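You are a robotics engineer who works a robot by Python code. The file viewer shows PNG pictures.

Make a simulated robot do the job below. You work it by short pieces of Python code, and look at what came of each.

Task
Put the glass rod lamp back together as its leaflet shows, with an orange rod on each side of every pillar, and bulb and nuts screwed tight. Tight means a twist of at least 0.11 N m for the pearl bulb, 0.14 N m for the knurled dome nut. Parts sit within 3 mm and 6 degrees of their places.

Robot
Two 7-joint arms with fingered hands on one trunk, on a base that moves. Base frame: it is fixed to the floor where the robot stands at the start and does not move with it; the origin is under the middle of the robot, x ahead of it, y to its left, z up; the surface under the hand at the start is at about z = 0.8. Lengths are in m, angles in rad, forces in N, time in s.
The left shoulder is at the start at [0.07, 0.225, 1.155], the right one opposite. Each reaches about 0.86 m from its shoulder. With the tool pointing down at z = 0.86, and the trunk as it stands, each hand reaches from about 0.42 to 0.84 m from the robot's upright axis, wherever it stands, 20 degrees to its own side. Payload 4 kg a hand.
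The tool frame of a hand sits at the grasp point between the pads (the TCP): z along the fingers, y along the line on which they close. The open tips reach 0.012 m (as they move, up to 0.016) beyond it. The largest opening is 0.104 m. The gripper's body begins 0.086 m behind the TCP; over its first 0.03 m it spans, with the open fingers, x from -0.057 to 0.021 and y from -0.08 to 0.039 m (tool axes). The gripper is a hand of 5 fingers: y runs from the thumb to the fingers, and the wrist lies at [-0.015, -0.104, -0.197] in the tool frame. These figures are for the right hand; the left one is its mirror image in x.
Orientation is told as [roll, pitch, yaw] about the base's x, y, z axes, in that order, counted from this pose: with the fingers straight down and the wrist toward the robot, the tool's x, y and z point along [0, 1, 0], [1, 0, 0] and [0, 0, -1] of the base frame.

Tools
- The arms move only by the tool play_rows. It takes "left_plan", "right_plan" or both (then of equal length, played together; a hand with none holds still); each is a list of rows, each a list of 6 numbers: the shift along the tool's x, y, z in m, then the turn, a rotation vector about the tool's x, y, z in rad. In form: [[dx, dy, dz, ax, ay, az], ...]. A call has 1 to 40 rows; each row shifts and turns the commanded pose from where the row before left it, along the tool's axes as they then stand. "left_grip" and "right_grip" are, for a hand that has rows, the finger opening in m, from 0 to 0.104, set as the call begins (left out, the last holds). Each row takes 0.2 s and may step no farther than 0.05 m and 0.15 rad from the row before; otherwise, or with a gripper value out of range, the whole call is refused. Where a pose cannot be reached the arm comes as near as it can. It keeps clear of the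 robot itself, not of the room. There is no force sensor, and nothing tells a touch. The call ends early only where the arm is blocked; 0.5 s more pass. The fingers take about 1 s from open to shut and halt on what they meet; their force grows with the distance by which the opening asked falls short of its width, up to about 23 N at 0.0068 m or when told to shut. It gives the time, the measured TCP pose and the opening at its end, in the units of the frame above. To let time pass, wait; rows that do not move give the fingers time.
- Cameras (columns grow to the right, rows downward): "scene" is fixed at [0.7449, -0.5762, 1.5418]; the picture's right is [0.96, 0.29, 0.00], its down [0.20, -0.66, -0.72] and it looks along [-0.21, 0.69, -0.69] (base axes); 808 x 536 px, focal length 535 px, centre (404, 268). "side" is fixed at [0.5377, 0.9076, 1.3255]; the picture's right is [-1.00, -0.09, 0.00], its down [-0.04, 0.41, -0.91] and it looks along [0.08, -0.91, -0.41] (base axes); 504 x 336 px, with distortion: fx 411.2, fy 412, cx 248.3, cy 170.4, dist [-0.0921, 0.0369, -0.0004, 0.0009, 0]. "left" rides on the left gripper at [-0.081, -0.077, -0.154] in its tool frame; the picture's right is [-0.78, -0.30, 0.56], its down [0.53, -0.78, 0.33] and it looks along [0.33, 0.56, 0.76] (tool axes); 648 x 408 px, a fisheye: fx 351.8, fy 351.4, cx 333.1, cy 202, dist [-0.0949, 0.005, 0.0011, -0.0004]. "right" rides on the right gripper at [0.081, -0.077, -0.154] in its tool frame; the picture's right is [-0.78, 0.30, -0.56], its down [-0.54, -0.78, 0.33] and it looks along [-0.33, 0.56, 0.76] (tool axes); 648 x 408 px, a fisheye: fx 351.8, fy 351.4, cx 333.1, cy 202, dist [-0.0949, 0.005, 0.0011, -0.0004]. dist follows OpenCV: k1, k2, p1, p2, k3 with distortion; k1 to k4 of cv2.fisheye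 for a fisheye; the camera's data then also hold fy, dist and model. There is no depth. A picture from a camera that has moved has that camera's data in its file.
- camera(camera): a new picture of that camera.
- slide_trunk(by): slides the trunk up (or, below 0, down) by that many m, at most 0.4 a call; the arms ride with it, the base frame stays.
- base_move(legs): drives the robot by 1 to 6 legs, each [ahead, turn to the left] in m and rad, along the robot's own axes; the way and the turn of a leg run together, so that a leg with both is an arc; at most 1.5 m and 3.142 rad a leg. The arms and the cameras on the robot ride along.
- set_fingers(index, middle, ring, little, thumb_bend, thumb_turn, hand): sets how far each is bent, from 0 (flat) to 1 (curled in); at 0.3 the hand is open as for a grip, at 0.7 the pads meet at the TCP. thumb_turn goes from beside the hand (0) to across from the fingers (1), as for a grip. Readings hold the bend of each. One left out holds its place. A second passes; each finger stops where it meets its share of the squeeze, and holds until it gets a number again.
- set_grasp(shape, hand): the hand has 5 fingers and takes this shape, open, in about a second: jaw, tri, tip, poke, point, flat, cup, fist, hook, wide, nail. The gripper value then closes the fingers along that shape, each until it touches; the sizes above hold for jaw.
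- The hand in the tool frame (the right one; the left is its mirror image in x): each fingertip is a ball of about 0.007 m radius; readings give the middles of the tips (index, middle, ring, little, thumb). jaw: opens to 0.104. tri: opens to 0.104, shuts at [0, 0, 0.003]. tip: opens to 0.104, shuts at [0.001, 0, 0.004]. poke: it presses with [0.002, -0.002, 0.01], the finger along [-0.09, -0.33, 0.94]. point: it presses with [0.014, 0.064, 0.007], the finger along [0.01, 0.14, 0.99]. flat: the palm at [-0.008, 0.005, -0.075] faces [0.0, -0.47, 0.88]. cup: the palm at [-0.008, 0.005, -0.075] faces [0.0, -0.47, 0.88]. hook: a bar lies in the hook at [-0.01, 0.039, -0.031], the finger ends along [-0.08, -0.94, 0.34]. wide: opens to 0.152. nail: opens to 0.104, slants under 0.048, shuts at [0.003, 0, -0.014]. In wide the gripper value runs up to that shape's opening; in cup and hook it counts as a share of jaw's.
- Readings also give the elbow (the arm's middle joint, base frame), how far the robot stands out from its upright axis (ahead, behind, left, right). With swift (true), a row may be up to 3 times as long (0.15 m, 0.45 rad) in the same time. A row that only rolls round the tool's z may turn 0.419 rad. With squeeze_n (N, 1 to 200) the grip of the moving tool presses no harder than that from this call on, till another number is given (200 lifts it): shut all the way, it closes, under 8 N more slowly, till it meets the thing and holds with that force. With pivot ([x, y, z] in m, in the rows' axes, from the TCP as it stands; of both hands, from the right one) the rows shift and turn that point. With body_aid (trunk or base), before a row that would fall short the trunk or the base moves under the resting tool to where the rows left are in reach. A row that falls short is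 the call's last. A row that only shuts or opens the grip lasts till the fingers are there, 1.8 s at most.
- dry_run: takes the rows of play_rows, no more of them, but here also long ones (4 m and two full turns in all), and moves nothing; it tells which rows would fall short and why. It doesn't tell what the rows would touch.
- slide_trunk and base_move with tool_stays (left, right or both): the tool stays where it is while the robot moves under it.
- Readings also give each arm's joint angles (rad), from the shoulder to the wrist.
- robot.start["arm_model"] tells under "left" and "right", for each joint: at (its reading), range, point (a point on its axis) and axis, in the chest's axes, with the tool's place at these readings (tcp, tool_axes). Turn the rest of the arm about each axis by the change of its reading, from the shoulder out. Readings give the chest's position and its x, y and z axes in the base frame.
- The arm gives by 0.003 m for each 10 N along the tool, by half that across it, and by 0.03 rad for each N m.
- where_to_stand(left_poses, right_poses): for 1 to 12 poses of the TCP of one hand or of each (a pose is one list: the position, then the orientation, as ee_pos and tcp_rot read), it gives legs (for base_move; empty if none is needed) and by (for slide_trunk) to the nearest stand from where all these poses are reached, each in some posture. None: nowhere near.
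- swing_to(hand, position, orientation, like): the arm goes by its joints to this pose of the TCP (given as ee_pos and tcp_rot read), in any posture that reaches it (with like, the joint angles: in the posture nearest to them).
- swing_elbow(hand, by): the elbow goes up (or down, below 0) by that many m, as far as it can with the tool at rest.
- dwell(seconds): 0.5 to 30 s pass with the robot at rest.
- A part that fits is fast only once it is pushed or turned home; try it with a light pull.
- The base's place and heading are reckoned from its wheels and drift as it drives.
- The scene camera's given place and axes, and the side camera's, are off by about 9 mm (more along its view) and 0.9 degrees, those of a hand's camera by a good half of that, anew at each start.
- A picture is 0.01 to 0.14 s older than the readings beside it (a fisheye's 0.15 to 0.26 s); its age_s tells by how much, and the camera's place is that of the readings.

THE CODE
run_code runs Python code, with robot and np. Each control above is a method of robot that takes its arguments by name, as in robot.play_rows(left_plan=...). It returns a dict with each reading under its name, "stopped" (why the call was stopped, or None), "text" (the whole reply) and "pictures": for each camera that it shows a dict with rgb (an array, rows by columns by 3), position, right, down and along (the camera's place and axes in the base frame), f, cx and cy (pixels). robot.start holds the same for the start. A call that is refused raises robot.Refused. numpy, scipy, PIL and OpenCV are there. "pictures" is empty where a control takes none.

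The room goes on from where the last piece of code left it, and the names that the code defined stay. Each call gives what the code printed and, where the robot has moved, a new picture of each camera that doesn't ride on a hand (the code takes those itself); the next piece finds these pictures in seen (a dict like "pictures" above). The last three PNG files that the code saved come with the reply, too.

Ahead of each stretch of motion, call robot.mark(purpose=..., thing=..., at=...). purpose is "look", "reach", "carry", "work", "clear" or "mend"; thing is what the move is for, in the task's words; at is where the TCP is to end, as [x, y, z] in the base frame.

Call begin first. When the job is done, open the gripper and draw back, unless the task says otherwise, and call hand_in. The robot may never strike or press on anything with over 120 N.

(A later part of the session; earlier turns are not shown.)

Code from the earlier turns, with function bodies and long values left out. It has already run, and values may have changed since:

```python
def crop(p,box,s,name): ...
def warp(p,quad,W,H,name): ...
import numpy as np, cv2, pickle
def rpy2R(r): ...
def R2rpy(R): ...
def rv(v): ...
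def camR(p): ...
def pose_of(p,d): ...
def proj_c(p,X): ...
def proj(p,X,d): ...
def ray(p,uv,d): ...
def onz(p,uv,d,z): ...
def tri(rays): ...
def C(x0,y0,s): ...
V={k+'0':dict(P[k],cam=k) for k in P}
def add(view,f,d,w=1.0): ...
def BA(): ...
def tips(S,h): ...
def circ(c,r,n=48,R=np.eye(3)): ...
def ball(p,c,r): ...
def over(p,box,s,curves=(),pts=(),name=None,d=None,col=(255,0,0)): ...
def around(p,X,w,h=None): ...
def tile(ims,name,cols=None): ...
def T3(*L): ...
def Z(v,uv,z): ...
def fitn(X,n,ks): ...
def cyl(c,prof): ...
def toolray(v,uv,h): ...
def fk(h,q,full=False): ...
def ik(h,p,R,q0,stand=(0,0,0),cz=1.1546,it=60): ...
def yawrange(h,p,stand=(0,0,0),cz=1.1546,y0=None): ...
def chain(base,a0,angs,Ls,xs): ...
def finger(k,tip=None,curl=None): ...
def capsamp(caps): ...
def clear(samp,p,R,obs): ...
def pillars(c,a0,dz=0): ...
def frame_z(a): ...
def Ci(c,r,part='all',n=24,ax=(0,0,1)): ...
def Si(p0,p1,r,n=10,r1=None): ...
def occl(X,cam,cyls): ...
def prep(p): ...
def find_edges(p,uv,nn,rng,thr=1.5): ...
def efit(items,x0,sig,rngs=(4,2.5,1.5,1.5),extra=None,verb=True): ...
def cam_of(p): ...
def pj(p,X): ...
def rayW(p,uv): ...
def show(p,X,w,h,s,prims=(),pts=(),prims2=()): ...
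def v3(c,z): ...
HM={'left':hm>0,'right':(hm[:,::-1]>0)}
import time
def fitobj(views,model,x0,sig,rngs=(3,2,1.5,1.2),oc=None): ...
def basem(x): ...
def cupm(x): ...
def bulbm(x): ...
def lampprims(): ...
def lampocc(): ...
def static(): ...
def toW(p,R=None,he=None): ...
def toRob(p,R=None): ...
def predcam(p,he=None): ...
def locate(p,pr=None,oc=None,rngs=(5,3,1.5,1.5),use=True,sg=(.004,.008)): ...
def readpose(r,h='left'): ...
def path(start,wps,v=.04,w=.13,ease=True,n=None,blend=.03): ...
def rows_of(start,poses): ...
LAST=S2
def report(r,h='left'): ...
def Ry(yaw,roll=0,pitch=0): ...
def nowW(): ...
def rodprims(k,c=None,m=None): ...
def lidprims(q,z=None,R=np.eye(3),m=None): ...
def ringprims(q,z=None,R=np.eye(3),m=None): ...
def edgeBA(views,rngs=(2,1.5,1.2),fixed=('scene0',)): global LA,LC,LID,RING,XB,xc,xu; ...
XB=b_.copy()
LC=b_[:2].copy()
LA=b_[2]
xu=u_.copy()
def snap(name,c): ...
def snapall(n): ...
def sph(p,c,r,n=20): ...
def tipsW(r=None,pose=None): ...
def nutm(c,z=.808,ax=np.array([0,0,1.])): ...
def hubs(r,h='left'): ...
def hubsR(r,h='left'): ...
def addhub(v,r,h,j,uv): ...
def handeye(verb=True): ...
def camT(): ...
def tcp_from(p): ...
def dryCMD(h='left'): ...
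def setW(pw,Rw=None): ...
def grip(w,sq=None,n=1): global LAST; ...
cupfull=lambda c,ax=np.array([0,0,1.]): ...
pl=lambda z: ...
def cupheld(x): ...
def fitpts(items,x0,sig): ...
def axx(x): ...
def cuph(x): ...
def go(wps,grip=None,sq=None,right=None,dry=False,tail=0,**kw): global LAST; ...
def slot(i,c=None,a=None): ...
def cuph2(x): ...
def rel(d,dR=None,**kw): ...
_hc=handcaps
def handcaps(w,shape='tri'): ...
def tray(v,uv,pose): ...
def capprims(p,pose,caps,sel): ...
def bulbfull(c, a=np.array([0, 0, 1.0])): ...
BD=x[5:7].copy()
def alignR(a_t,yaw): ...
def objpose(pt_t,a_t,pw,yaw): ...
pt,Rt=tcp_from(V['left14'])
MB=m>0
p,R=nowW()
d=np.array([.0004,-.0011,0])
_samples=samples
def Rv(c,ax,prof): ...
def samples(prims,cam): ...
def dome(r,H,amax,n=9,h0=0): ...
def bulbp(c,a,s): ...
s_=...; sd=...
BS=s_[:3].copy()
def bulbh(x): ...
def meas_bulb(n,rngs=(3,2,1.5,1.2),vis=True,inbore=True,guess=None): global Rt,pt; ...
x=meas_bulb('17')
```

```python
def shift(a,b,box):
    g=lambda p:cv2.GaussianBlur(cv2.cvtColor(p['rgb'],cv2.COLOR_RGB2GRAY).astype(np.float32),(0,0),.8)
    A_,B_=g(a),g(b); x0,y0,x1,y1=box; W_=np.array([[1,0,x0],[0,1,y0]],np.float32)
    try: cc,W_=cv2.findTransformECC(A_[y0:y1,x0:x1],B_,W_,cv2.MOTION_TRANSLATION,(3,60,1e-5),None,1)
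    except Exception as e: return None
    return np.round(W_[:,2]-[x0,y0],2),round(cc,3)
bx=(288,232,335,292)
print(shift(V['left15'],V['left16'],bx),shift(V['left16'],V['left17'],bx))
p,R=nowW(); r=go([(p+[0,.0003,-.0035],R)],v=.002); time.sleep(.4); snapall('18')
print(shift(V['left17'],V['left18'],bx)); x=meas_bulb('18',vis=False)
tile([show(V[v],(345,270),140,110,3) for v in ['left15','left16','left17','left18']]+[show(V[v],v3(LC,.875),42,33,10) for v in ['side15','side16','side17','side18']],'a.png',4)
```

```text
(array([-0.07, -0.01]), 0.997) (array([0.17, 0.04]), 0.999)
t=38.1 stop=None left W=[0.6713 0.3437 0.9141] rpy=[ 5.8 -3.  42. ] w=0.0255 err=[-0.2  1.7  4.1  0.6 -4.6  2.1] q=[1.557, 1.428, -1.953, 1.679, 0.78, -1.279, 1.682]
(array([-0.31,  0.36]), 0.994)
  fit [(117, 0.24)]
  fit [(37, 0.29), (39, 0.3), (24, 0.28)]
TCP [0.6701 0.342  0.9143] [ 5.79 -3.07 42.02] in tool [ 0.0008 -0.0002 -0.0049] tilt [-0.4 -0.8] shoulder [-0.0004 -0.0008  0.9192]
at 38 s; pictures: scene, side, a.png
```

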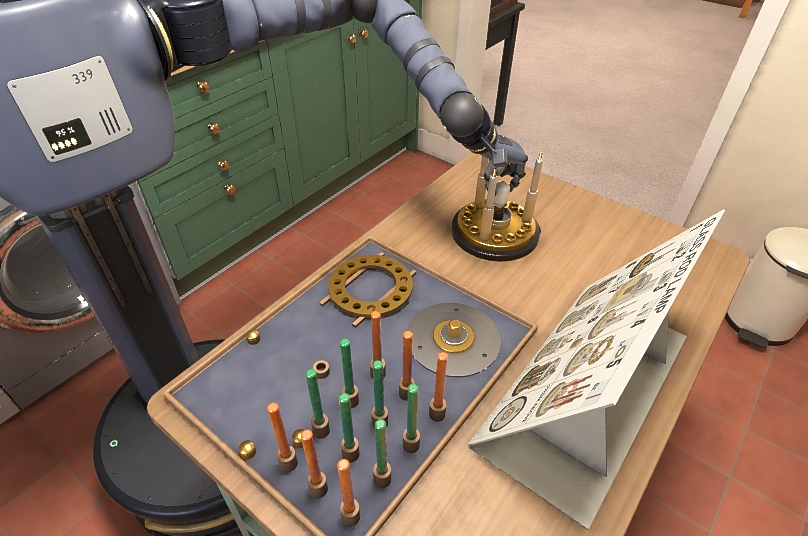

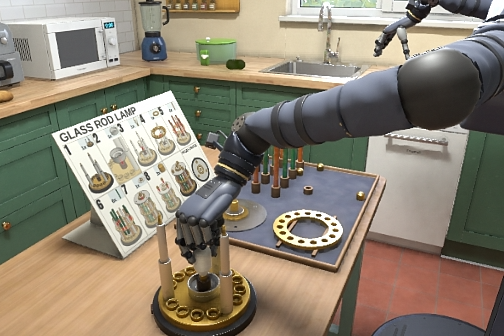

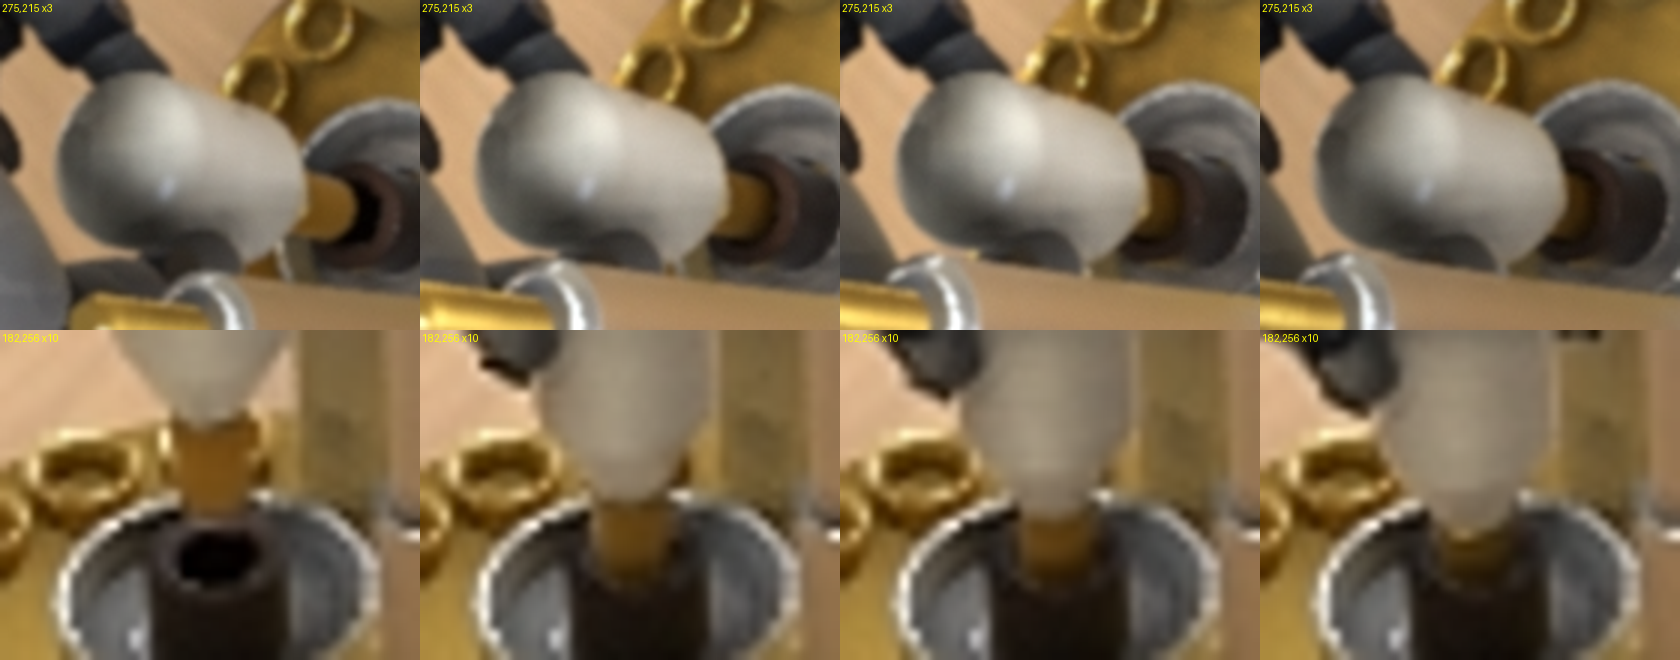

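```python
def turn(deg,dz,arm,w=.15,dshift=np.zeros(3),**kw):
    """turn about the vertical through TCP-arm; arm = TCP minus axis point (W, horizontal)"""
    p,R=nowW(); n=max(2,int(np.ceil(abs(deg)/10))); wp=[]
    for k in range(1,n+1):
        Rz=rv([0,0,np.radians(deg)*k/n]); wp.append((p+(Rz-np.eye(3))@np.r_[arm[:2],0]+[0,0,dz*k/n]+dshift*k/n,Rz@R))
    return go(wp,w=w*.93,**kw)
def lampfit(n,verb=True):
    def mdl(y):
        z=XB.copy(); z[:3]=y; return basem(z)
    y,sd=efit([(V[v+n],(lambda y,p=V[v+n]:(*cam_of(p),mdl(y))),lampocc()) for v in ['scene','side']],[*LC,LA],[.003,.003,.05],(3,2,1.5),verb=False)
    if verb: print('lamp moved by',np.round(1000*(y[:2]-LC),1),'mm',round(np.degrees(y[2]-LA),2),'deg')
    return y
lampfit('18')
robot.mark(purpose='work',thing='pearl bulb',at=[float(a) for a in toRob(v3(LC,.912))])
r=turn(-88,-.0003,pt[:2]-LC); time.sleep(.4); snapall('19'); lampfit('19'); x=meas_bulb('19'); print(shift(V['left18'],V['left19'],bx))
```

```text
lamp moved by [-0.   0.1] mm -0.1 deg
t=41.3 stop=None left W=[0.6704 0.3428 0.9136] rpy=[  6.1  -2.8 -45.9] w=0.0252 err=[-0.2  0.3  3.9  2.  -2.4  4.2] q=[1.485, 1.627, -1.897, 1.428, 2.157, -0.571, -0.946]
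lamp moved by [-0.   0.1] mm -0.07 deg
  fit [(201, 0.28)]
  fit [(32, 0.27), (40, 0.35), (17, 0.49)]
TCP [0.6698 0.3417 0.9137] [  5.97  -2.87 -46.06] in tool [ 0.0015  0.0003 -0.0047] tilt [ 0.7 -0.3] shoulder [ 0.0006 -0.0004  0.9186]
(array([ 0.8 , -0.04]), 0.855)
at 41 s; pictures: scene, side, a.png
```

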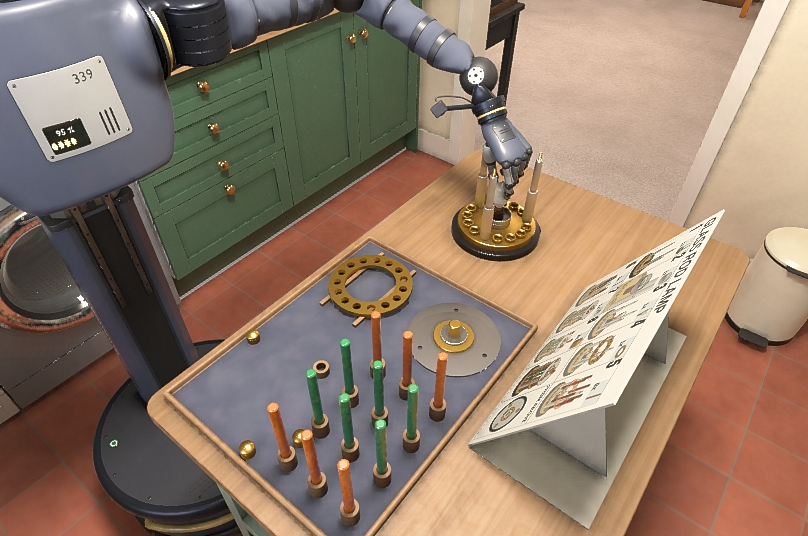

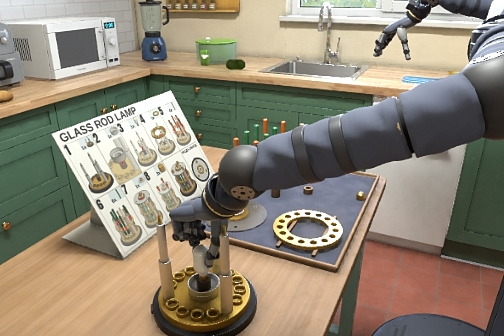

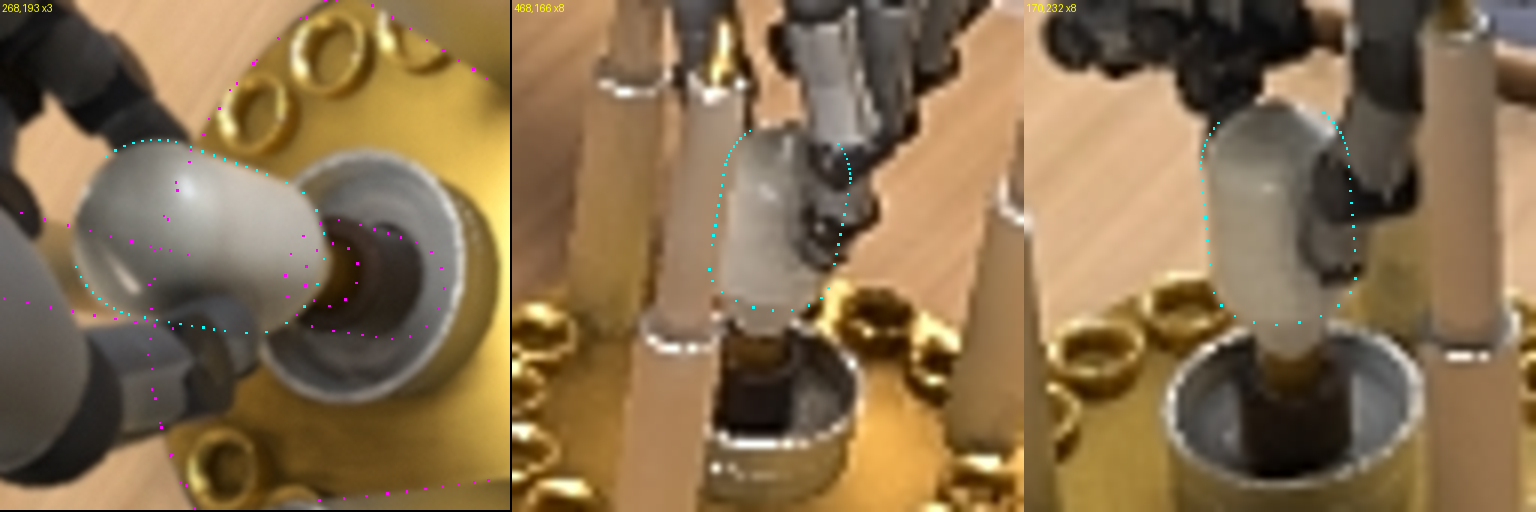

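```python
def handcaps(w,shape='tri'):
    caps=[c for c in _hc(w,shape) if c[0] not in('t1','t2')]; ty=w/2+.007; s=(ty-.008)/.052
    tb=np.array([-.012,-.034,-.099]); m_=np.array([-.006,-.050*s-.038*(1-s),-.052]); ip=np.array([-.001,-.059*s-.022*(1-s),-.021+.005*(1-s)])
    return caps+[('t0',tb,tb+(m_-tb)*.6,.0145),('t1',tb+(m_-tb)*.6,m_,.0115),('t2',m_,ip,.0095),('heel',np.array([.012,-.03,-.116]),np.array([.012,-.075,-.136]),.02)]
sps=[capsamp(handcaps(w,'tip')) for w in (.026,.041)]; obs=pillars(LC,LA)
gp=np.array([0.0,-.0007,.004])
for roll in (3,5):
  for pitch in (-6,-4,-2,2):
    for z in (.904,):
        cl=[min(clear(sp,v3(LC,z)-Ry(yaw,roll,pitch)@gp,Ry(yaw,roll,pitch),obs) for sp in sps) for yaw in range(-60,60,4)]
        print(roll,pitch,np.round(np.degrees(R2rpy(Ry(0,roll,pitch))),1),min(cl),-60+4*int(np.argmin([c[0] for c in cl])),[int(1000*c[0]) for c in cl[::2]])
ims=[]
for v,n in [('scene18','18'),('side18','18'),('side19','19')]:
    ps=tcp_from(V['left'+n]); ims.append(show(V[v],ps[0]+[0,0,.06],100,110,6,capprims(V[v],ps,handcaps(.026,'tip'),['t0','t1','t2','l1','heel','i1','hyp'])))
tile(ims,'a.png')
```

```text
3 -6 [ 3.  -6.  -0.3] (-0.0045, 't0', 'B') -56 [-4, -3, 0, 4, 6, 9, 9, 8, 9, 9, 8, 8, 7, 1, -2]
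3 -4 [ 3.  -4.  -0.2] (-0.0021, 't0', 'B') -60 [-2, -1, 1, 6, 9, 11, 12, 11, 11, 11, 10, 9, 8, 3, 0]
3 -2 [ 3.  -2.  -0.1] (0.0002, 't0', 'B') -60 [0, 1, 3, 7, 11, 13, 15, 14, 13, 13, 11, 9, 8, 4, 1]
3 2 [3.  2.  0.1] (0.0006, 'l1', 'C') -48 [4, 1, 0, 3, 7, 7, 10, 14, 15, 14, 11, 10, 10, 7, 5]
5 -6 [ 5.  -6.  -0.5] (-0.0052, 't0', 'B') -60 [-5, -3, 0, 5, 7, 11, 11, 10, 11, 12, 10, 10, 4, 0, -4]
5 -4 [ 5.  -4.  -0.3] (-0.0029, 't0', 'B') -60 [-2, 0, 2, 7, 10, 14, 14, 13, 14, 14, 11, 10, 5, 0, -2]
5 -2 [ 5.  -2.  -0.2] (-0.0005, 't0', 'A') 56 [0, 1, 4, 8, 13, 14, 16, 16, 16, 15, 12, 10, 6, 2, 0]
5 2 [5.  2.  0.2] (0.0031, 'l1', 'C') -48 [4, 3, 3, 5, 9, 9, 10, 14, 16, 14, 11, 9, 8, 5, 4]
at 41 s; pictures: a.png
```

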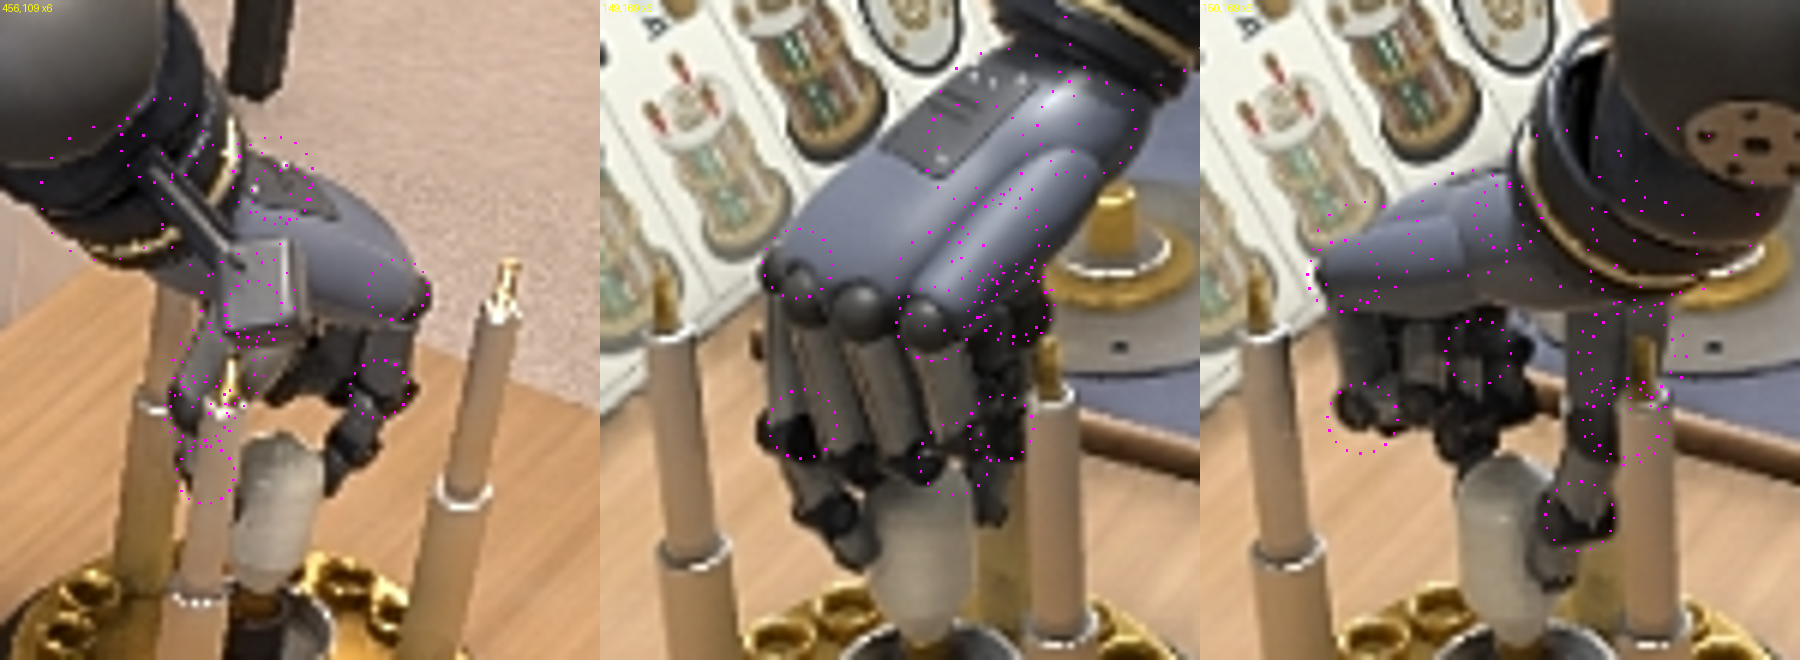

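```python
handeye(False)
BR,BP=6,3.5; gp=np.array([0.0003,-.0007,.004])
def bpose(yaw,z): R=Ry(yaw,BR,BP); return v3(LC,z)-R@gp,R
zb=x[2]-.008
print([ (pt_,) for pt_ in [tcp_from(V['left'+n])[0] for n in ['18','19']]],nowW()[0])
r=grip(.039,n=1); time.sleep(.4); snapall('20'); x=meas_bulb('20',guess=.9186,vis=False); setW(pt)
wp=[bpose(y,zb) for y in range(-30,131,10)]
go(wp+[bpose(y,zb) for y in range(100,-91,-10)],dry=True,w=.3)
r=go(wp,w=.14); time.sleep(.4); snapall('21'); lampfit('21'); x=meas_bulb('21',guess=.9186); print('cmd',nowW()[0])
```

```text
[(array([0.6702, 0.3409, 0.9146]),), (array([0.6687, 0.3415, 0.914 ]),)] [0.6697 0.3415 0.91  ]
t=42.8 stop=None left W=[0.6683 0.342  0.9136] rpy=[  6.   -2.8 -45.9] w=0.0391 err=[-1.4  0.5  3.6  2.  -2.4  4.2] q=[1.484, 1.627, -1.899, 1.429, 2.155, -0.567, -0.942]
  tips [[0.0, 0.0262, 0.004], [0.0075, -0.0028, -0.0477], [0.0255, -0.0065, -0.056], [0.0356, -0.0074, -0.0625], [-0.0002, -0.029, 0.0028]] [0.55, 0.93, 0.96, 0.97, 0.55, 1.0]
  fit [(200, 0.24)]
  fit [(39, 0.33), (38, 0.22), (21, 0.44)]
TCP [0.669  0.3401 0.9134] [  6.    -2.75 -45.94] in tool [ 0.0027 -0.001  -0.0058] tilt [-0.4 -0. ] shoulder [-0.0003 -0.0002  0.9194]
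  reset by [-0.7 -1.4  3.4]
25 rows every row is in reach
t=48.0 stop=None left W=[0.669  0.3442 0.9146] rpy=[  5.9   3.6 130.6] w=0.0391 err=[-0.9  0.3  0.  -0.2 -2.1  3.7] q=[1.41, 1.045, -1.738, 0.878, 1.463, -1.822, 2.522]
lamp moved by [-0.   0.1] mm -0.06 deg
  fit [(133, 0.35)]
  fit [(28, 0.28), (31, 0.23), (23, 0.54)]
TCP [0.6698 0.3446 0.9139] [  5.93   3.62 129.91] in tool [ 0.0015 -0.0017 -0.0043] tilt [0.1 0.1] shoulder [-0.      0.0001  0.9185]
cmd [0.6699 0.3439 0.9145]
at 48 s; pictures: scene, side, a.png
```

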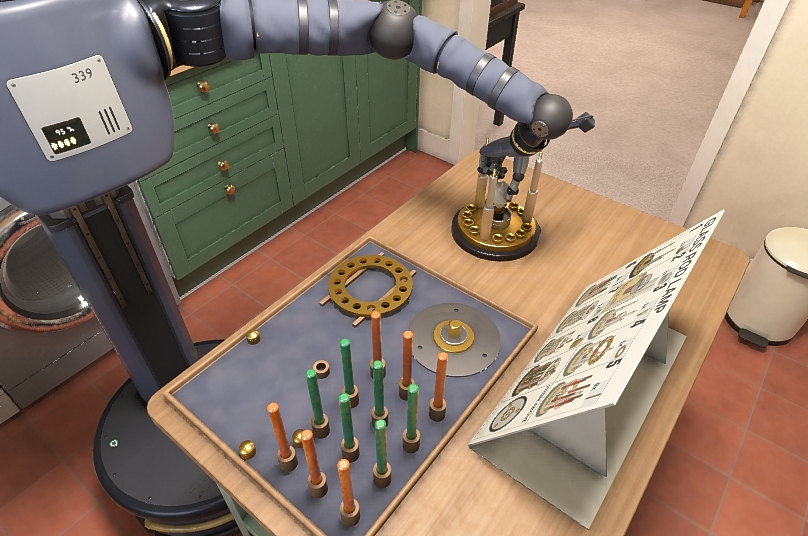

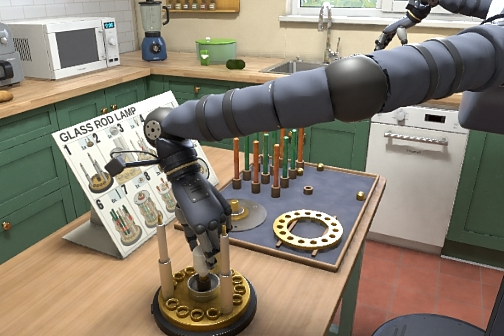

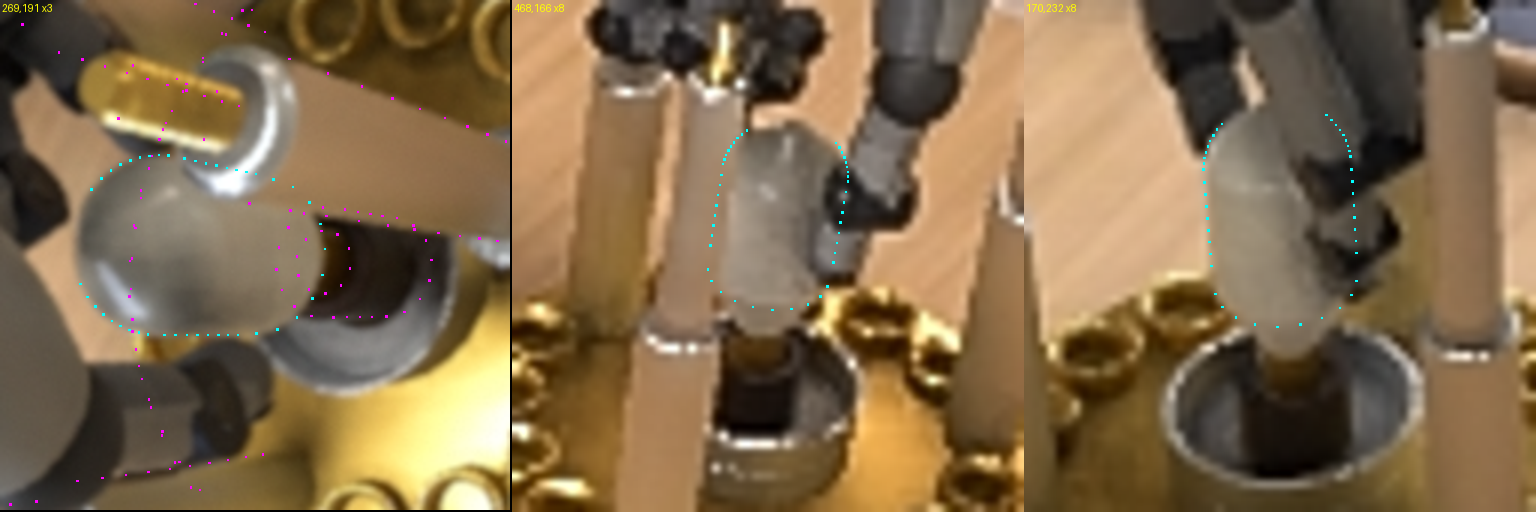

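```python
def side_z(n,ref='21'):
    # vertical shift of the bulb's neck in the fixed cameras
    return [shift(V[c+ref],V[c+n],b_) for c,b_ in [('side',(196,268,211,280)),('scene',(495,201,506,210))]]
p,R=nowW(); setW(p+[-.0003,.0005,-.0004])
r=grip(0,6)
wp=[bpose(y,zb-.0014*(130-y)/210) for y in range(120,-81,-10)]
r=go(wp,w=.14); time.sleep(.4); snapall('22'); lampfit('22'); x=meas_bulb('22',guess=.9172); print('cmd',nowW()[0],side_z('22'))
```

```text
reset by [-0.3  0.5 -0.4]
t=49.3 stop=None left W=[0.6692 0.3444 0.9149] rpy=[  6.    3.7 130.3] w=0.0256 err=[-0.4 -0.   0.7 -3.8 -2.4 -1.4] q=[1.41, 1.045, -1.738, 0.878, 1.461, -1.822, 2.52]
  tips [[0.0002, 0.0191, 0.0037], [0.0088, -0.0027, -0.0516], [0.0248, -0.0066, -0.0596], [0.0361, -0.0078, -0.0656], [-0.0002, -0.022, 0.0032]] [0.6, 0.96, 0.98, 0.99, 0.59, 1.0]
t=55.4 stop=None left W=[0.6704 0.3417 0.9129] rpy=[  5.9   3.1 -79.4] w=0.027 err=[ 1.   0.  -0.3 -7.4  0.9  3.9] q=[1.429, 1.447, -1.82, 1.103, 2.374, -1.042, -1.614]
lamp moved by [-0.   0.2] mm -0.01 deg
  fit [(214, 0.28)]
  fit [(36, 0.24), (40, 0.29), (25, 0.45)]
TCP [0.6705 0.3417 0.913 ] [  5.93   3.3  -78.77] in tool [-0.0004 -0.0012 -0.0039] tilt [-0.5 -0.2] shoulder [-0.0004 -0.0003  0.9169]
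cmd [0.6694 0.3417 0.9131] [(array([-0.36,  0.78]), 0.943), (array([-0.1 ,  0.57]), 0.952)]
at 55 s; pictures: scene, side, a.png
```

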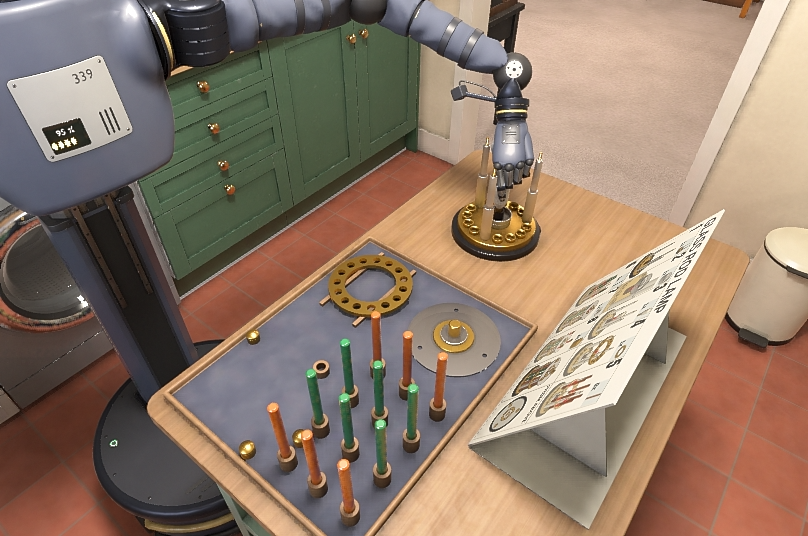

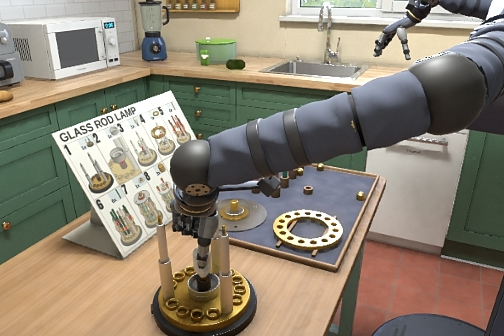

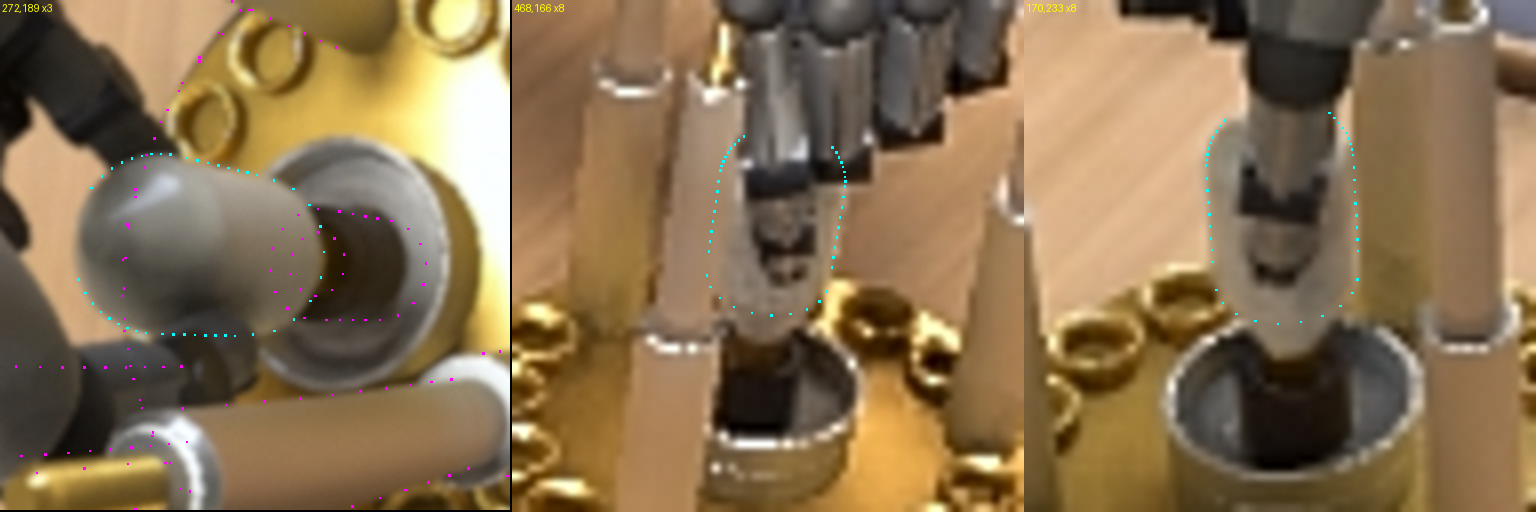

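```python
def bstroke(n,zsh,sq=6,y0=130,y1=-80,pitch=.003):
    global x
    grip(.039); z=zsh-.008
    go([bpose(y,z) for y in np.linspace(np.degrees(R2rpy(nowW()[1])[2]),y0,22)[1:]],w=.14)
    time.sleep(.3); snapall(n+'a')
    grip(0,sq)
    go([bpose(y,z-pitch*(y0-y)/360) for y in np.linspace(y0,y1,22)[1:]],w=.14); time.sleep(.4); snapall(n); lampfit(n)
    x=meas_bulb(n,guess=zsh-.001); print('cmd',nowW()[0],side_z(n+'a'),side_z(n),side_z(n,n+'a'))
bstroke('23',.9169)
```

```text
t=56.9 stop=None left W=[0.6701 0.3431 0.9142] rpy=[  6.2   3.2 -79.2] w=0.0387 err=[ 0.7  1.4  1.  -3.6 -3.5  6.6] q=[1.431, 1.447, -1.819, 1.103, 2.368, -1.044, -1.611]
  tips [[-0.0004, 0.0259, 0.0039], [0.0092, -0.0027, -0.0484], [0.0245, -0.0064, -0.0562], [0.0358, -0.0096, -0.0618], [0.0004, -0.0283, 0.0032]] [0.55, 0.93, 0.95, 0.97, 0.55, 1.0]
t=62.9 stop=None left W=[0.6722 0.3449 0.9152] rpy=[  6.    3.6 130.7] w=0.0387 err=[ 2.3  1.   2.4 -1.6 -1.9  5.6] q=[1.34, 1.04, -1.609, 0.859, 1.389, -1.852, 2.513]
t=64.2 stop=None left W=[0.6723 0.3448 0.9149] rpy=[  6.    3.6 130.6] w=0.0278 err=[ 2.4  0.9  2.1 -1.6 -1.9  3.6] q=[1.34, 1.04, -1.611, 0.86, 1.389, -1.852, 2.512]
  tips [[-0.0005, 0.0205, 0.0039], [0.0091, -0.0037, -0.052], [0.0253, -0.0068, -0.0597], [0.0353, -0.0082, -0.0659], [0.0007, -0.0202, 0.0036]] [0.59, 0.96, 0.98, 0.99, 0.59, 1.0]
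t=71.4 stop=None left W=[0.6691 0.3423 0.9121] rpy=[  6.2   3.3 -79.3] w=0.0289 err=[-0.3  0.6  1.  -2.4 -4.3  5.5] q=[1.304, 1.45, -1.682, 1.108, 2.347, -1.04, -1.606]
lamp moved by [-0.   0.1] mm -0.12 deg
  fit [(210, 0.32)]
  fit [(38, 0.27), (39, 0.22), (20, 0.57)]
TCP [0.6697 0.3412 0.9111] [  6.21   3.18 -79.09] in tool [ 0.0005 -0.0014 -0.0041] tilt [-0.5 -0.2] shoulder [-0.0004 -0.0003  0.9152]
cmd [0.6694 0.3417 0.911 ] [(array([-0.09,  0.44]), 0.991), (array([-0.22,  0.11]), 0.979)] [(array([-0.74,  1.35]), 0.924), (array([-0.81,  1.14]), 0.887)] [(array([-0.93,  1.02]), 0.904), (array([-0.36,  0.97]), 0.895)]
at 71 s; pictures: scene, side, a.png
```

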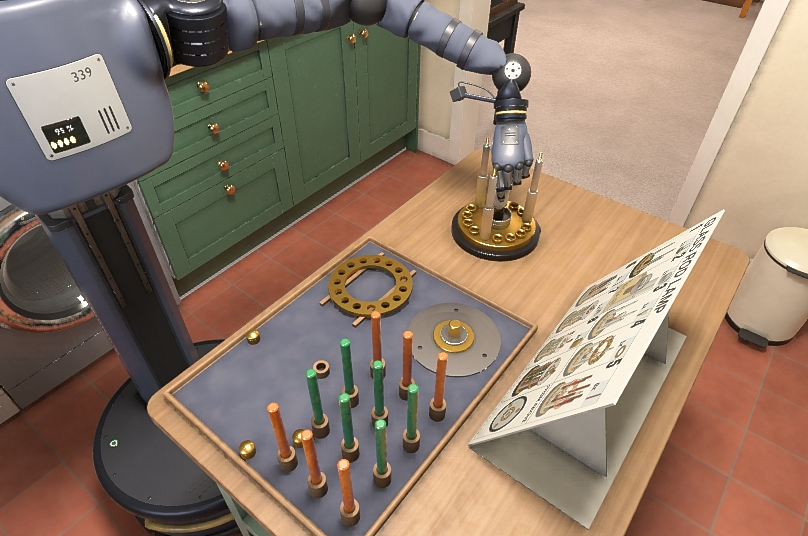

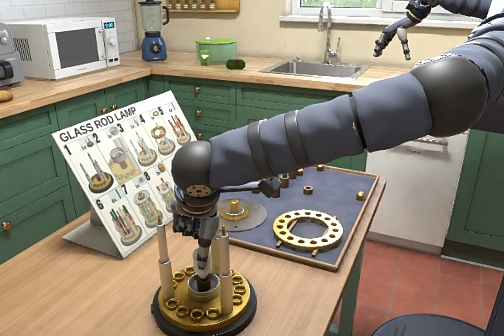

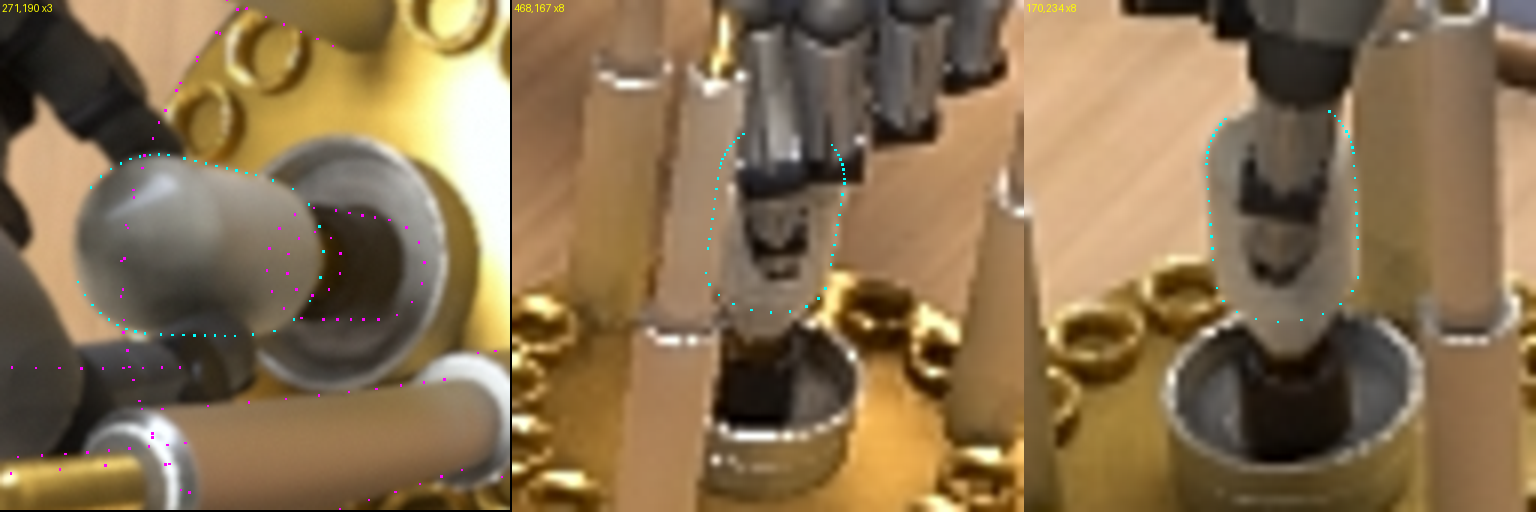

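```python
bstroke('24',.9152)
```

```text
t=72.7 stop=None left W=[0.6709 0.3411 0.9133] rpy=[  6.2   3.3 -79.3] w=0.0396 err=[ 1.5 -0.6  2.2 -2.4 -4.3  5.5] q=[1.304, 1.449, -1.681, 1.107, 2.346, -1.04, -1.606]
  tips [[0.0003, 0.0261, 0.0045], [0.0089, -0.0038, -0.0494], [0.0251, -0.006, -0.0574], [0.0368, -0.0079, -0.0646], [0.0, -0.0269, 0.0032]] [0.55, 0.94, 0.97, 0.98, 0.55, 1.0]
t=78.8 stop=None left W=[0.6712 0.3437 0.912 ] rpy=[  6.    3.5 130.7] w=0.0401 err=[ 1.3 -0.2  0.9 -0.  -0.6  6.6] q=[1.283, 1.037, -1.501, 0.859, 1.326, -1.876, 2.508]
t=80.1 stop=None left W=[0.6715 0.3437 0.9119] rpy=[  5.9   3.5 130.4] w=0.0296 err=[ 1.6 -0.2  0.8  0.6 -1.4  0.7] q=[1.283, 1.037, -1.503, 0.859, 1.326, -1.876, 2.506]
  tips [[-0.0001, 0.0212, 0.0036], [0.0095, -0.0029, -0.0505], [0.0255, -0.0067, -0.0587], [0.0356, -0.0073, -0.0658], [0.0001, -0.0204, 0.0027]] [0.59, 0.96, 0.98, 0.99, 0.59, 1.0]
t=86.2 stop=None left W=[0.6691 0.3427 0.9097] rpy=[  6.2   3.3 -79.3] w=0.0291 err=[-0.3  1.   0.4 -2.6 -3.3  5.6] q=[1.164, 1.44, -1.536, 1.094, 2.332, -1.042, -1.611]
lamp moved by [0.  0.1] mm -0.04 deg
  fit [(211, 0.33)]
  fit [(37, 0.32), (40, 0.26), (24, 0.42)]
TCP [0.6699 0.3418 0.9099] [  6.13   3.   -78.45] in tool [ 0.     -0.0011 -0.0044] tilt [-0.7 -0.1] shoulder [-0.0007 -0.0002  0.9143]
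cmd [0.6694 0.3417 0.9093] [(array([-0.26,  0.81]), 0.982), (array([-0.48,  0.28]), 0.962)] [(array([-0.34,  1.89]), 0.903), (array([-0.36,  2.32]), 0.899)] [(array([-0.65,  1.3 ]), 0.85), (array([0.1 , 1.47]), 0.818)]
at 86 s; pictures: scene, side, a.png
```

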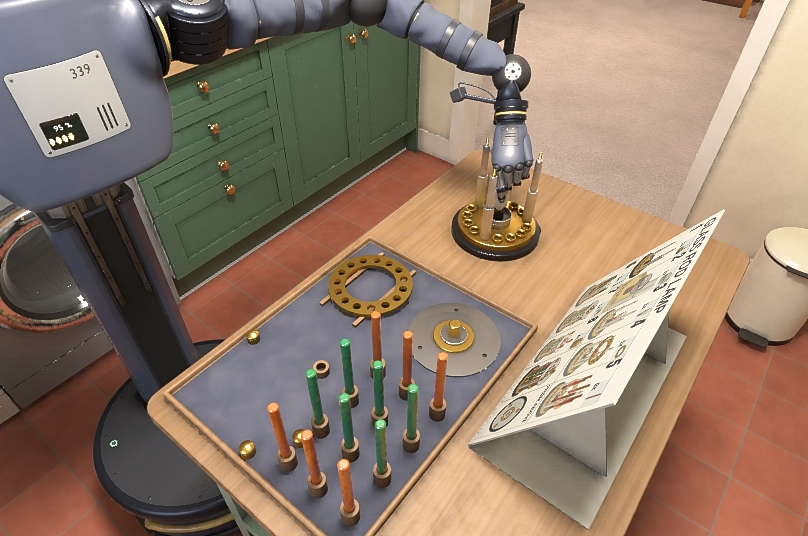

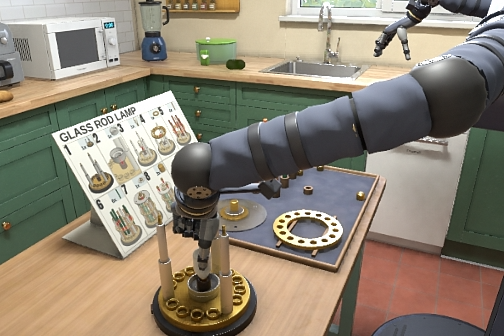

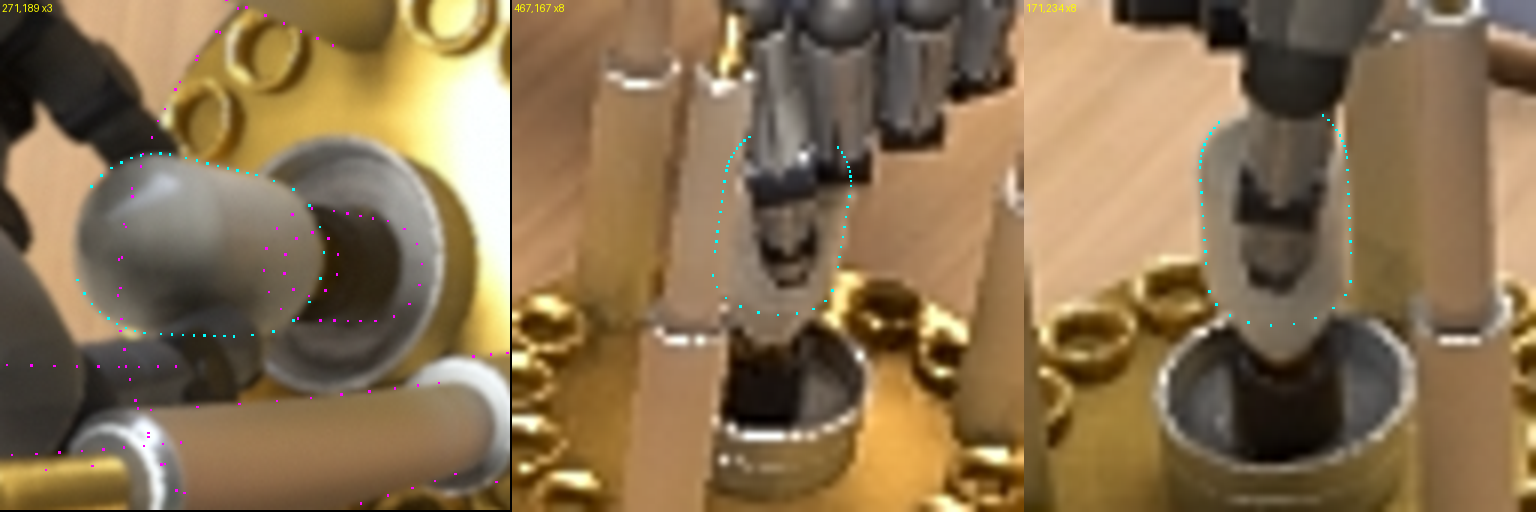

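```python
print(LAST['chest position'],LAST['trunk travel left (down, up)'])
for a,b in [('22','23'),('23','24'),('21','23a'),('23a','24a')]:
    print(a,b,'side neck',shift(V['side'+a],V['side'+b],(194,270,214,279)),'scene neck',shift(V['scene'+a],V['scene'+b],(496,203,506,210)),'hand bulb',shift(V['left'+a],V['left'+b],(292,236,335,292)))
def prof(v,col,r0,r1):
    return np.round(V[v]['rgb'][r0:r1,col-1:col+2,2].mean(1)).astype(int)
for n in ['18','19','21','22','23a','23','24a','24']: print(n,prof('side'+n,203,272,286))
tile([show(V['side'+n],v3(LC,.868),30,24,12) for n in ['21','23a','24a','22','23','24']],'a.png',3)
```

```text
[-0.0014, 0.0003, 1.2395] [-0.729, 0.211]
22 23 side neck (array([-0.26,  0.38]), 0.988) scene neck (array([-0.48,  0.39]), 0.972) hand bulb (array([-0.39, -0.02]), 0.96)
23 24 side neck (array([0.01, 0.4 ]), 0.984) scene neck (array([1.25, 0.12]), 0.909) hand bulb (array([-0.68, -0.55]), 0.979)
21 23a side neck (array([-0.04,  0.3 ]), 0.988) scene neck (array([-0.25,  0.16]), 0.971) hand bulb (array([ 0.08, -1.77]), 0.801)
23a 24a side neck (array([-0.11,  0.4 ]), 0.986) scene neck (array([-0.17, -0.02]), 0.984) hand bulb (array([-0.21, -0.48]), 0.916)
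18 [92 86 81 74 50  8 15  9  6 13 22 15 11 12]
19 [99 91 89 84 62 17 14  8  4 11 20 14 11 11]
21 [98 91 86 82 59 13 12  7  4 11 22 13 11 11]
22 [102 100  95  95  91  50   1   4   0  10  23  14  11  12]
23a [109  98  95  92  89  49   3   4   3  11  24  14  11  11]
23 [96 97 88 85 83 74 32  0  0 11 24 15 11 11]
24a [112 105  91  87  81  72  36   0   0   9  24  16  11  12]
24 [93 94 91 89 86 79 71 19  0  7 24 15 10 11]
at 86 s; pictures: a.png
```

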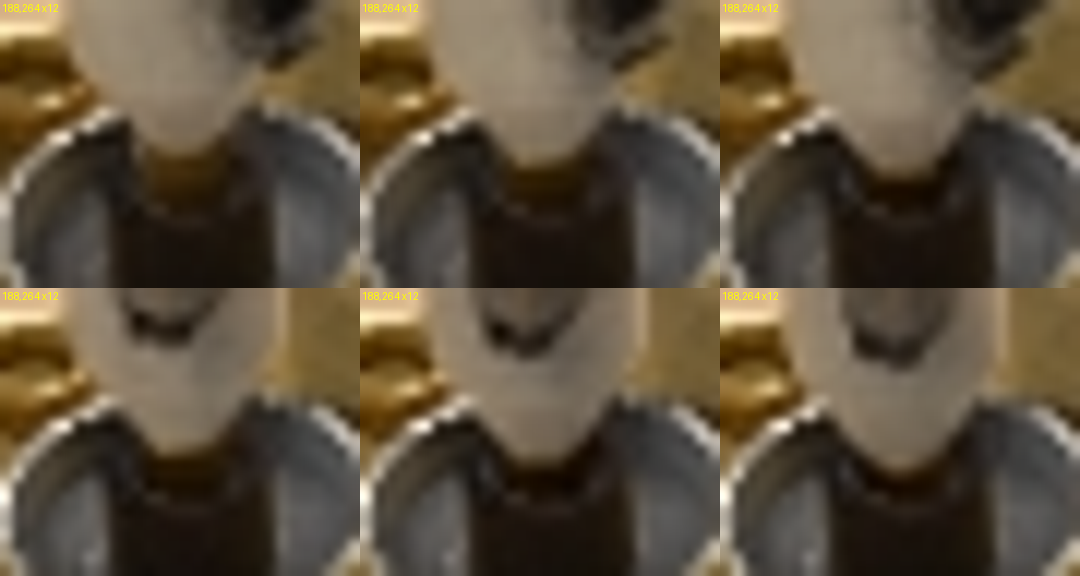

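```python
def neck(n):
    a=V['side'+n]['rgb'][272:286,202:205,2].mean(1).astype(float); i=int(np.argmax(a<45)); hi=a[i-2]
    return round(272+i-1+np.clip(a[i-1]/hi,0,1)+np.clip(a[i]/hi,0,1)*(a[i]>12),2)
def bstroke(n,zsh,sq=6,y0=130,y1=-80,pitch=.003):
    global x
    grip(.039); z=zsh-.008
    go([bpose(y,z) for y in np.linspace(np.degrees(R2rpy(nowW()[1])[2]),y0,22)[1:]],w=.14)
    time.sleep(.3); snapall(n+'a')
    grip(0,sq)
    go([bpose(y,z-pitch*(y0-y)/360) for y in np.linspace(y0,y1,22)[1:]],w=.14); time.sleep(.4); snapall(n); lampfit(n)
    x=meas_bulb(n,guess=zsh-.001,vis=False); print('cmd',nowW()[0],'neck',neck(n+'a'),neck(n),prof('side'+n,203,272,286))
print([neck(n) for n in ['18','19','21','22','23','24']])
bstroke('25',.9136)
```

```text
[np.float64(276.68), np.float64(276.93), np.float64(276.88), np.float64(277.55), np.float64(278.29), np.float64(279.13)]
t=87.5 stop=None left W=[0.6699 0.3432 0.9081] rpy=[  6.1   3.6 -79.4] w=0.0391 err=[ 0.5  1.5 -1.2  2.  -0.5  4.7] q=[1.164, 1.438, -1.538, 1.094, 2.327, -1.04, -1.607]
  tips [[0.0001, 0.0254, 0.0028], [0.0097, -0.003, -0.0531], [0.0251, -0.0077, -0.0602], [0.036, -0.0081, -0.0659], [-0.0011, -0.027, 0.003]] [0.56, 0.96, 0.98, 0.99, 0.55, 1.0]
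t=93.5 stop=None left W=[0.6727 0.3442 0.9091] rpy=[  5.8   3.4 130.3] w=0.0403 err=[ 2.8  0.3 -0.4  2.6 -2.3 -0.2] q=[1.204, 1.026, -1.361, 0.85, 1.239, -1.901, 2.494]
t=94.8 stop=None left W=[0.6696 0.3427 0.908 ] rpy=[  5.8   3.4 130.3] w=0.0274 err=[-0.3 -1.2 -1.5  2.6 -2.3 -0.2] q=[1.203, 1.028, -1.36, 0.857, 1.241, -1.902, 2.499]
  tips [[-0.0006, 0.0213, 0.0051], [0.008, -0.0034, -0.0522], [0.025, -0.0073, -0.0584], [0.0351, -0.008, -0.0651], [0.0002, -0.0216, 0.0032]] [0.59, 0.96, 0.98, 0.99, 0.6, 1.0]
t=100.7 stop=None left W=[0.6705 0.3409 0.9073] rpy=[  6.1   3.1 -79.1] w=0.0266 err=[ 1.1 -0.8 -0.4 -5.9 -1.9  8.7] q=[1.059, 1.433, -1.419, 1.087, 2.311, -1.047, -1.606]
lamp moved by [0.  0.1] mm -0.05 deg
  fit [(86, 0.54)]
  fit [(7, 0.2), (40, 0.2), (19, 0.44)]
TCP [0.6685 0.341  0.9026] [  5.99   2.46 -79.31] in tool [ 0.0022 -0.0014 -0.0084] tilt [-0.3 -0.3] shoulder [-0.0003 -0.0004  0.9113]
cmd [0.6694 0.3417 0.9077] neck 279.27 279.83 [ 97 102 104  98  91  85  75  62   5   6  24  16  10  11]
at 101 s; pictures: scene, side
```

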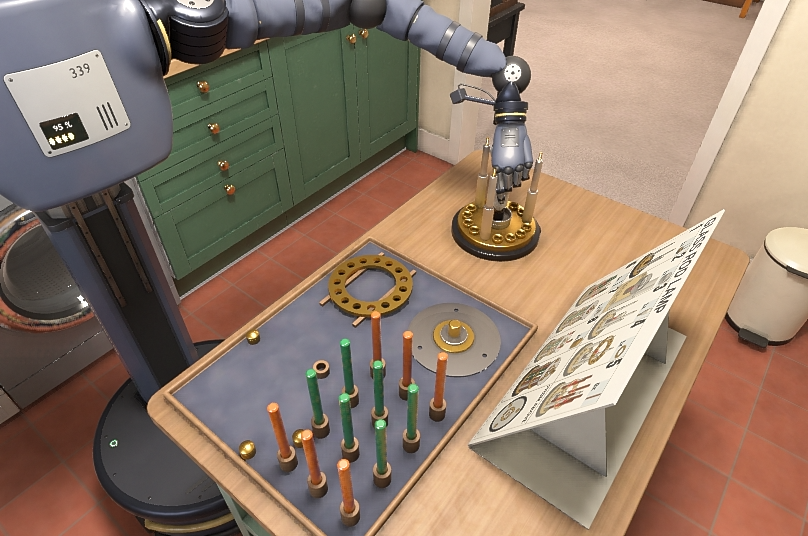

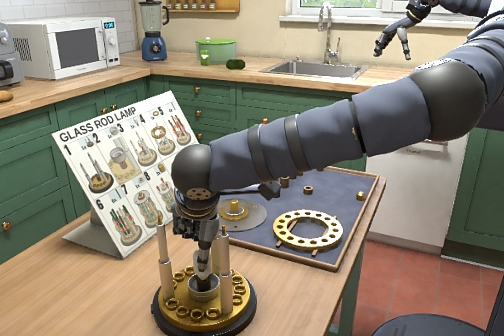

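```python
snap('left25b','left')
tile([show(V[v],(360,240),330,300,1.8,lampprims()) for v in ['left24','left25','left25b']],'a.png')
```

```text
at 101 s; pictures: a.png
```

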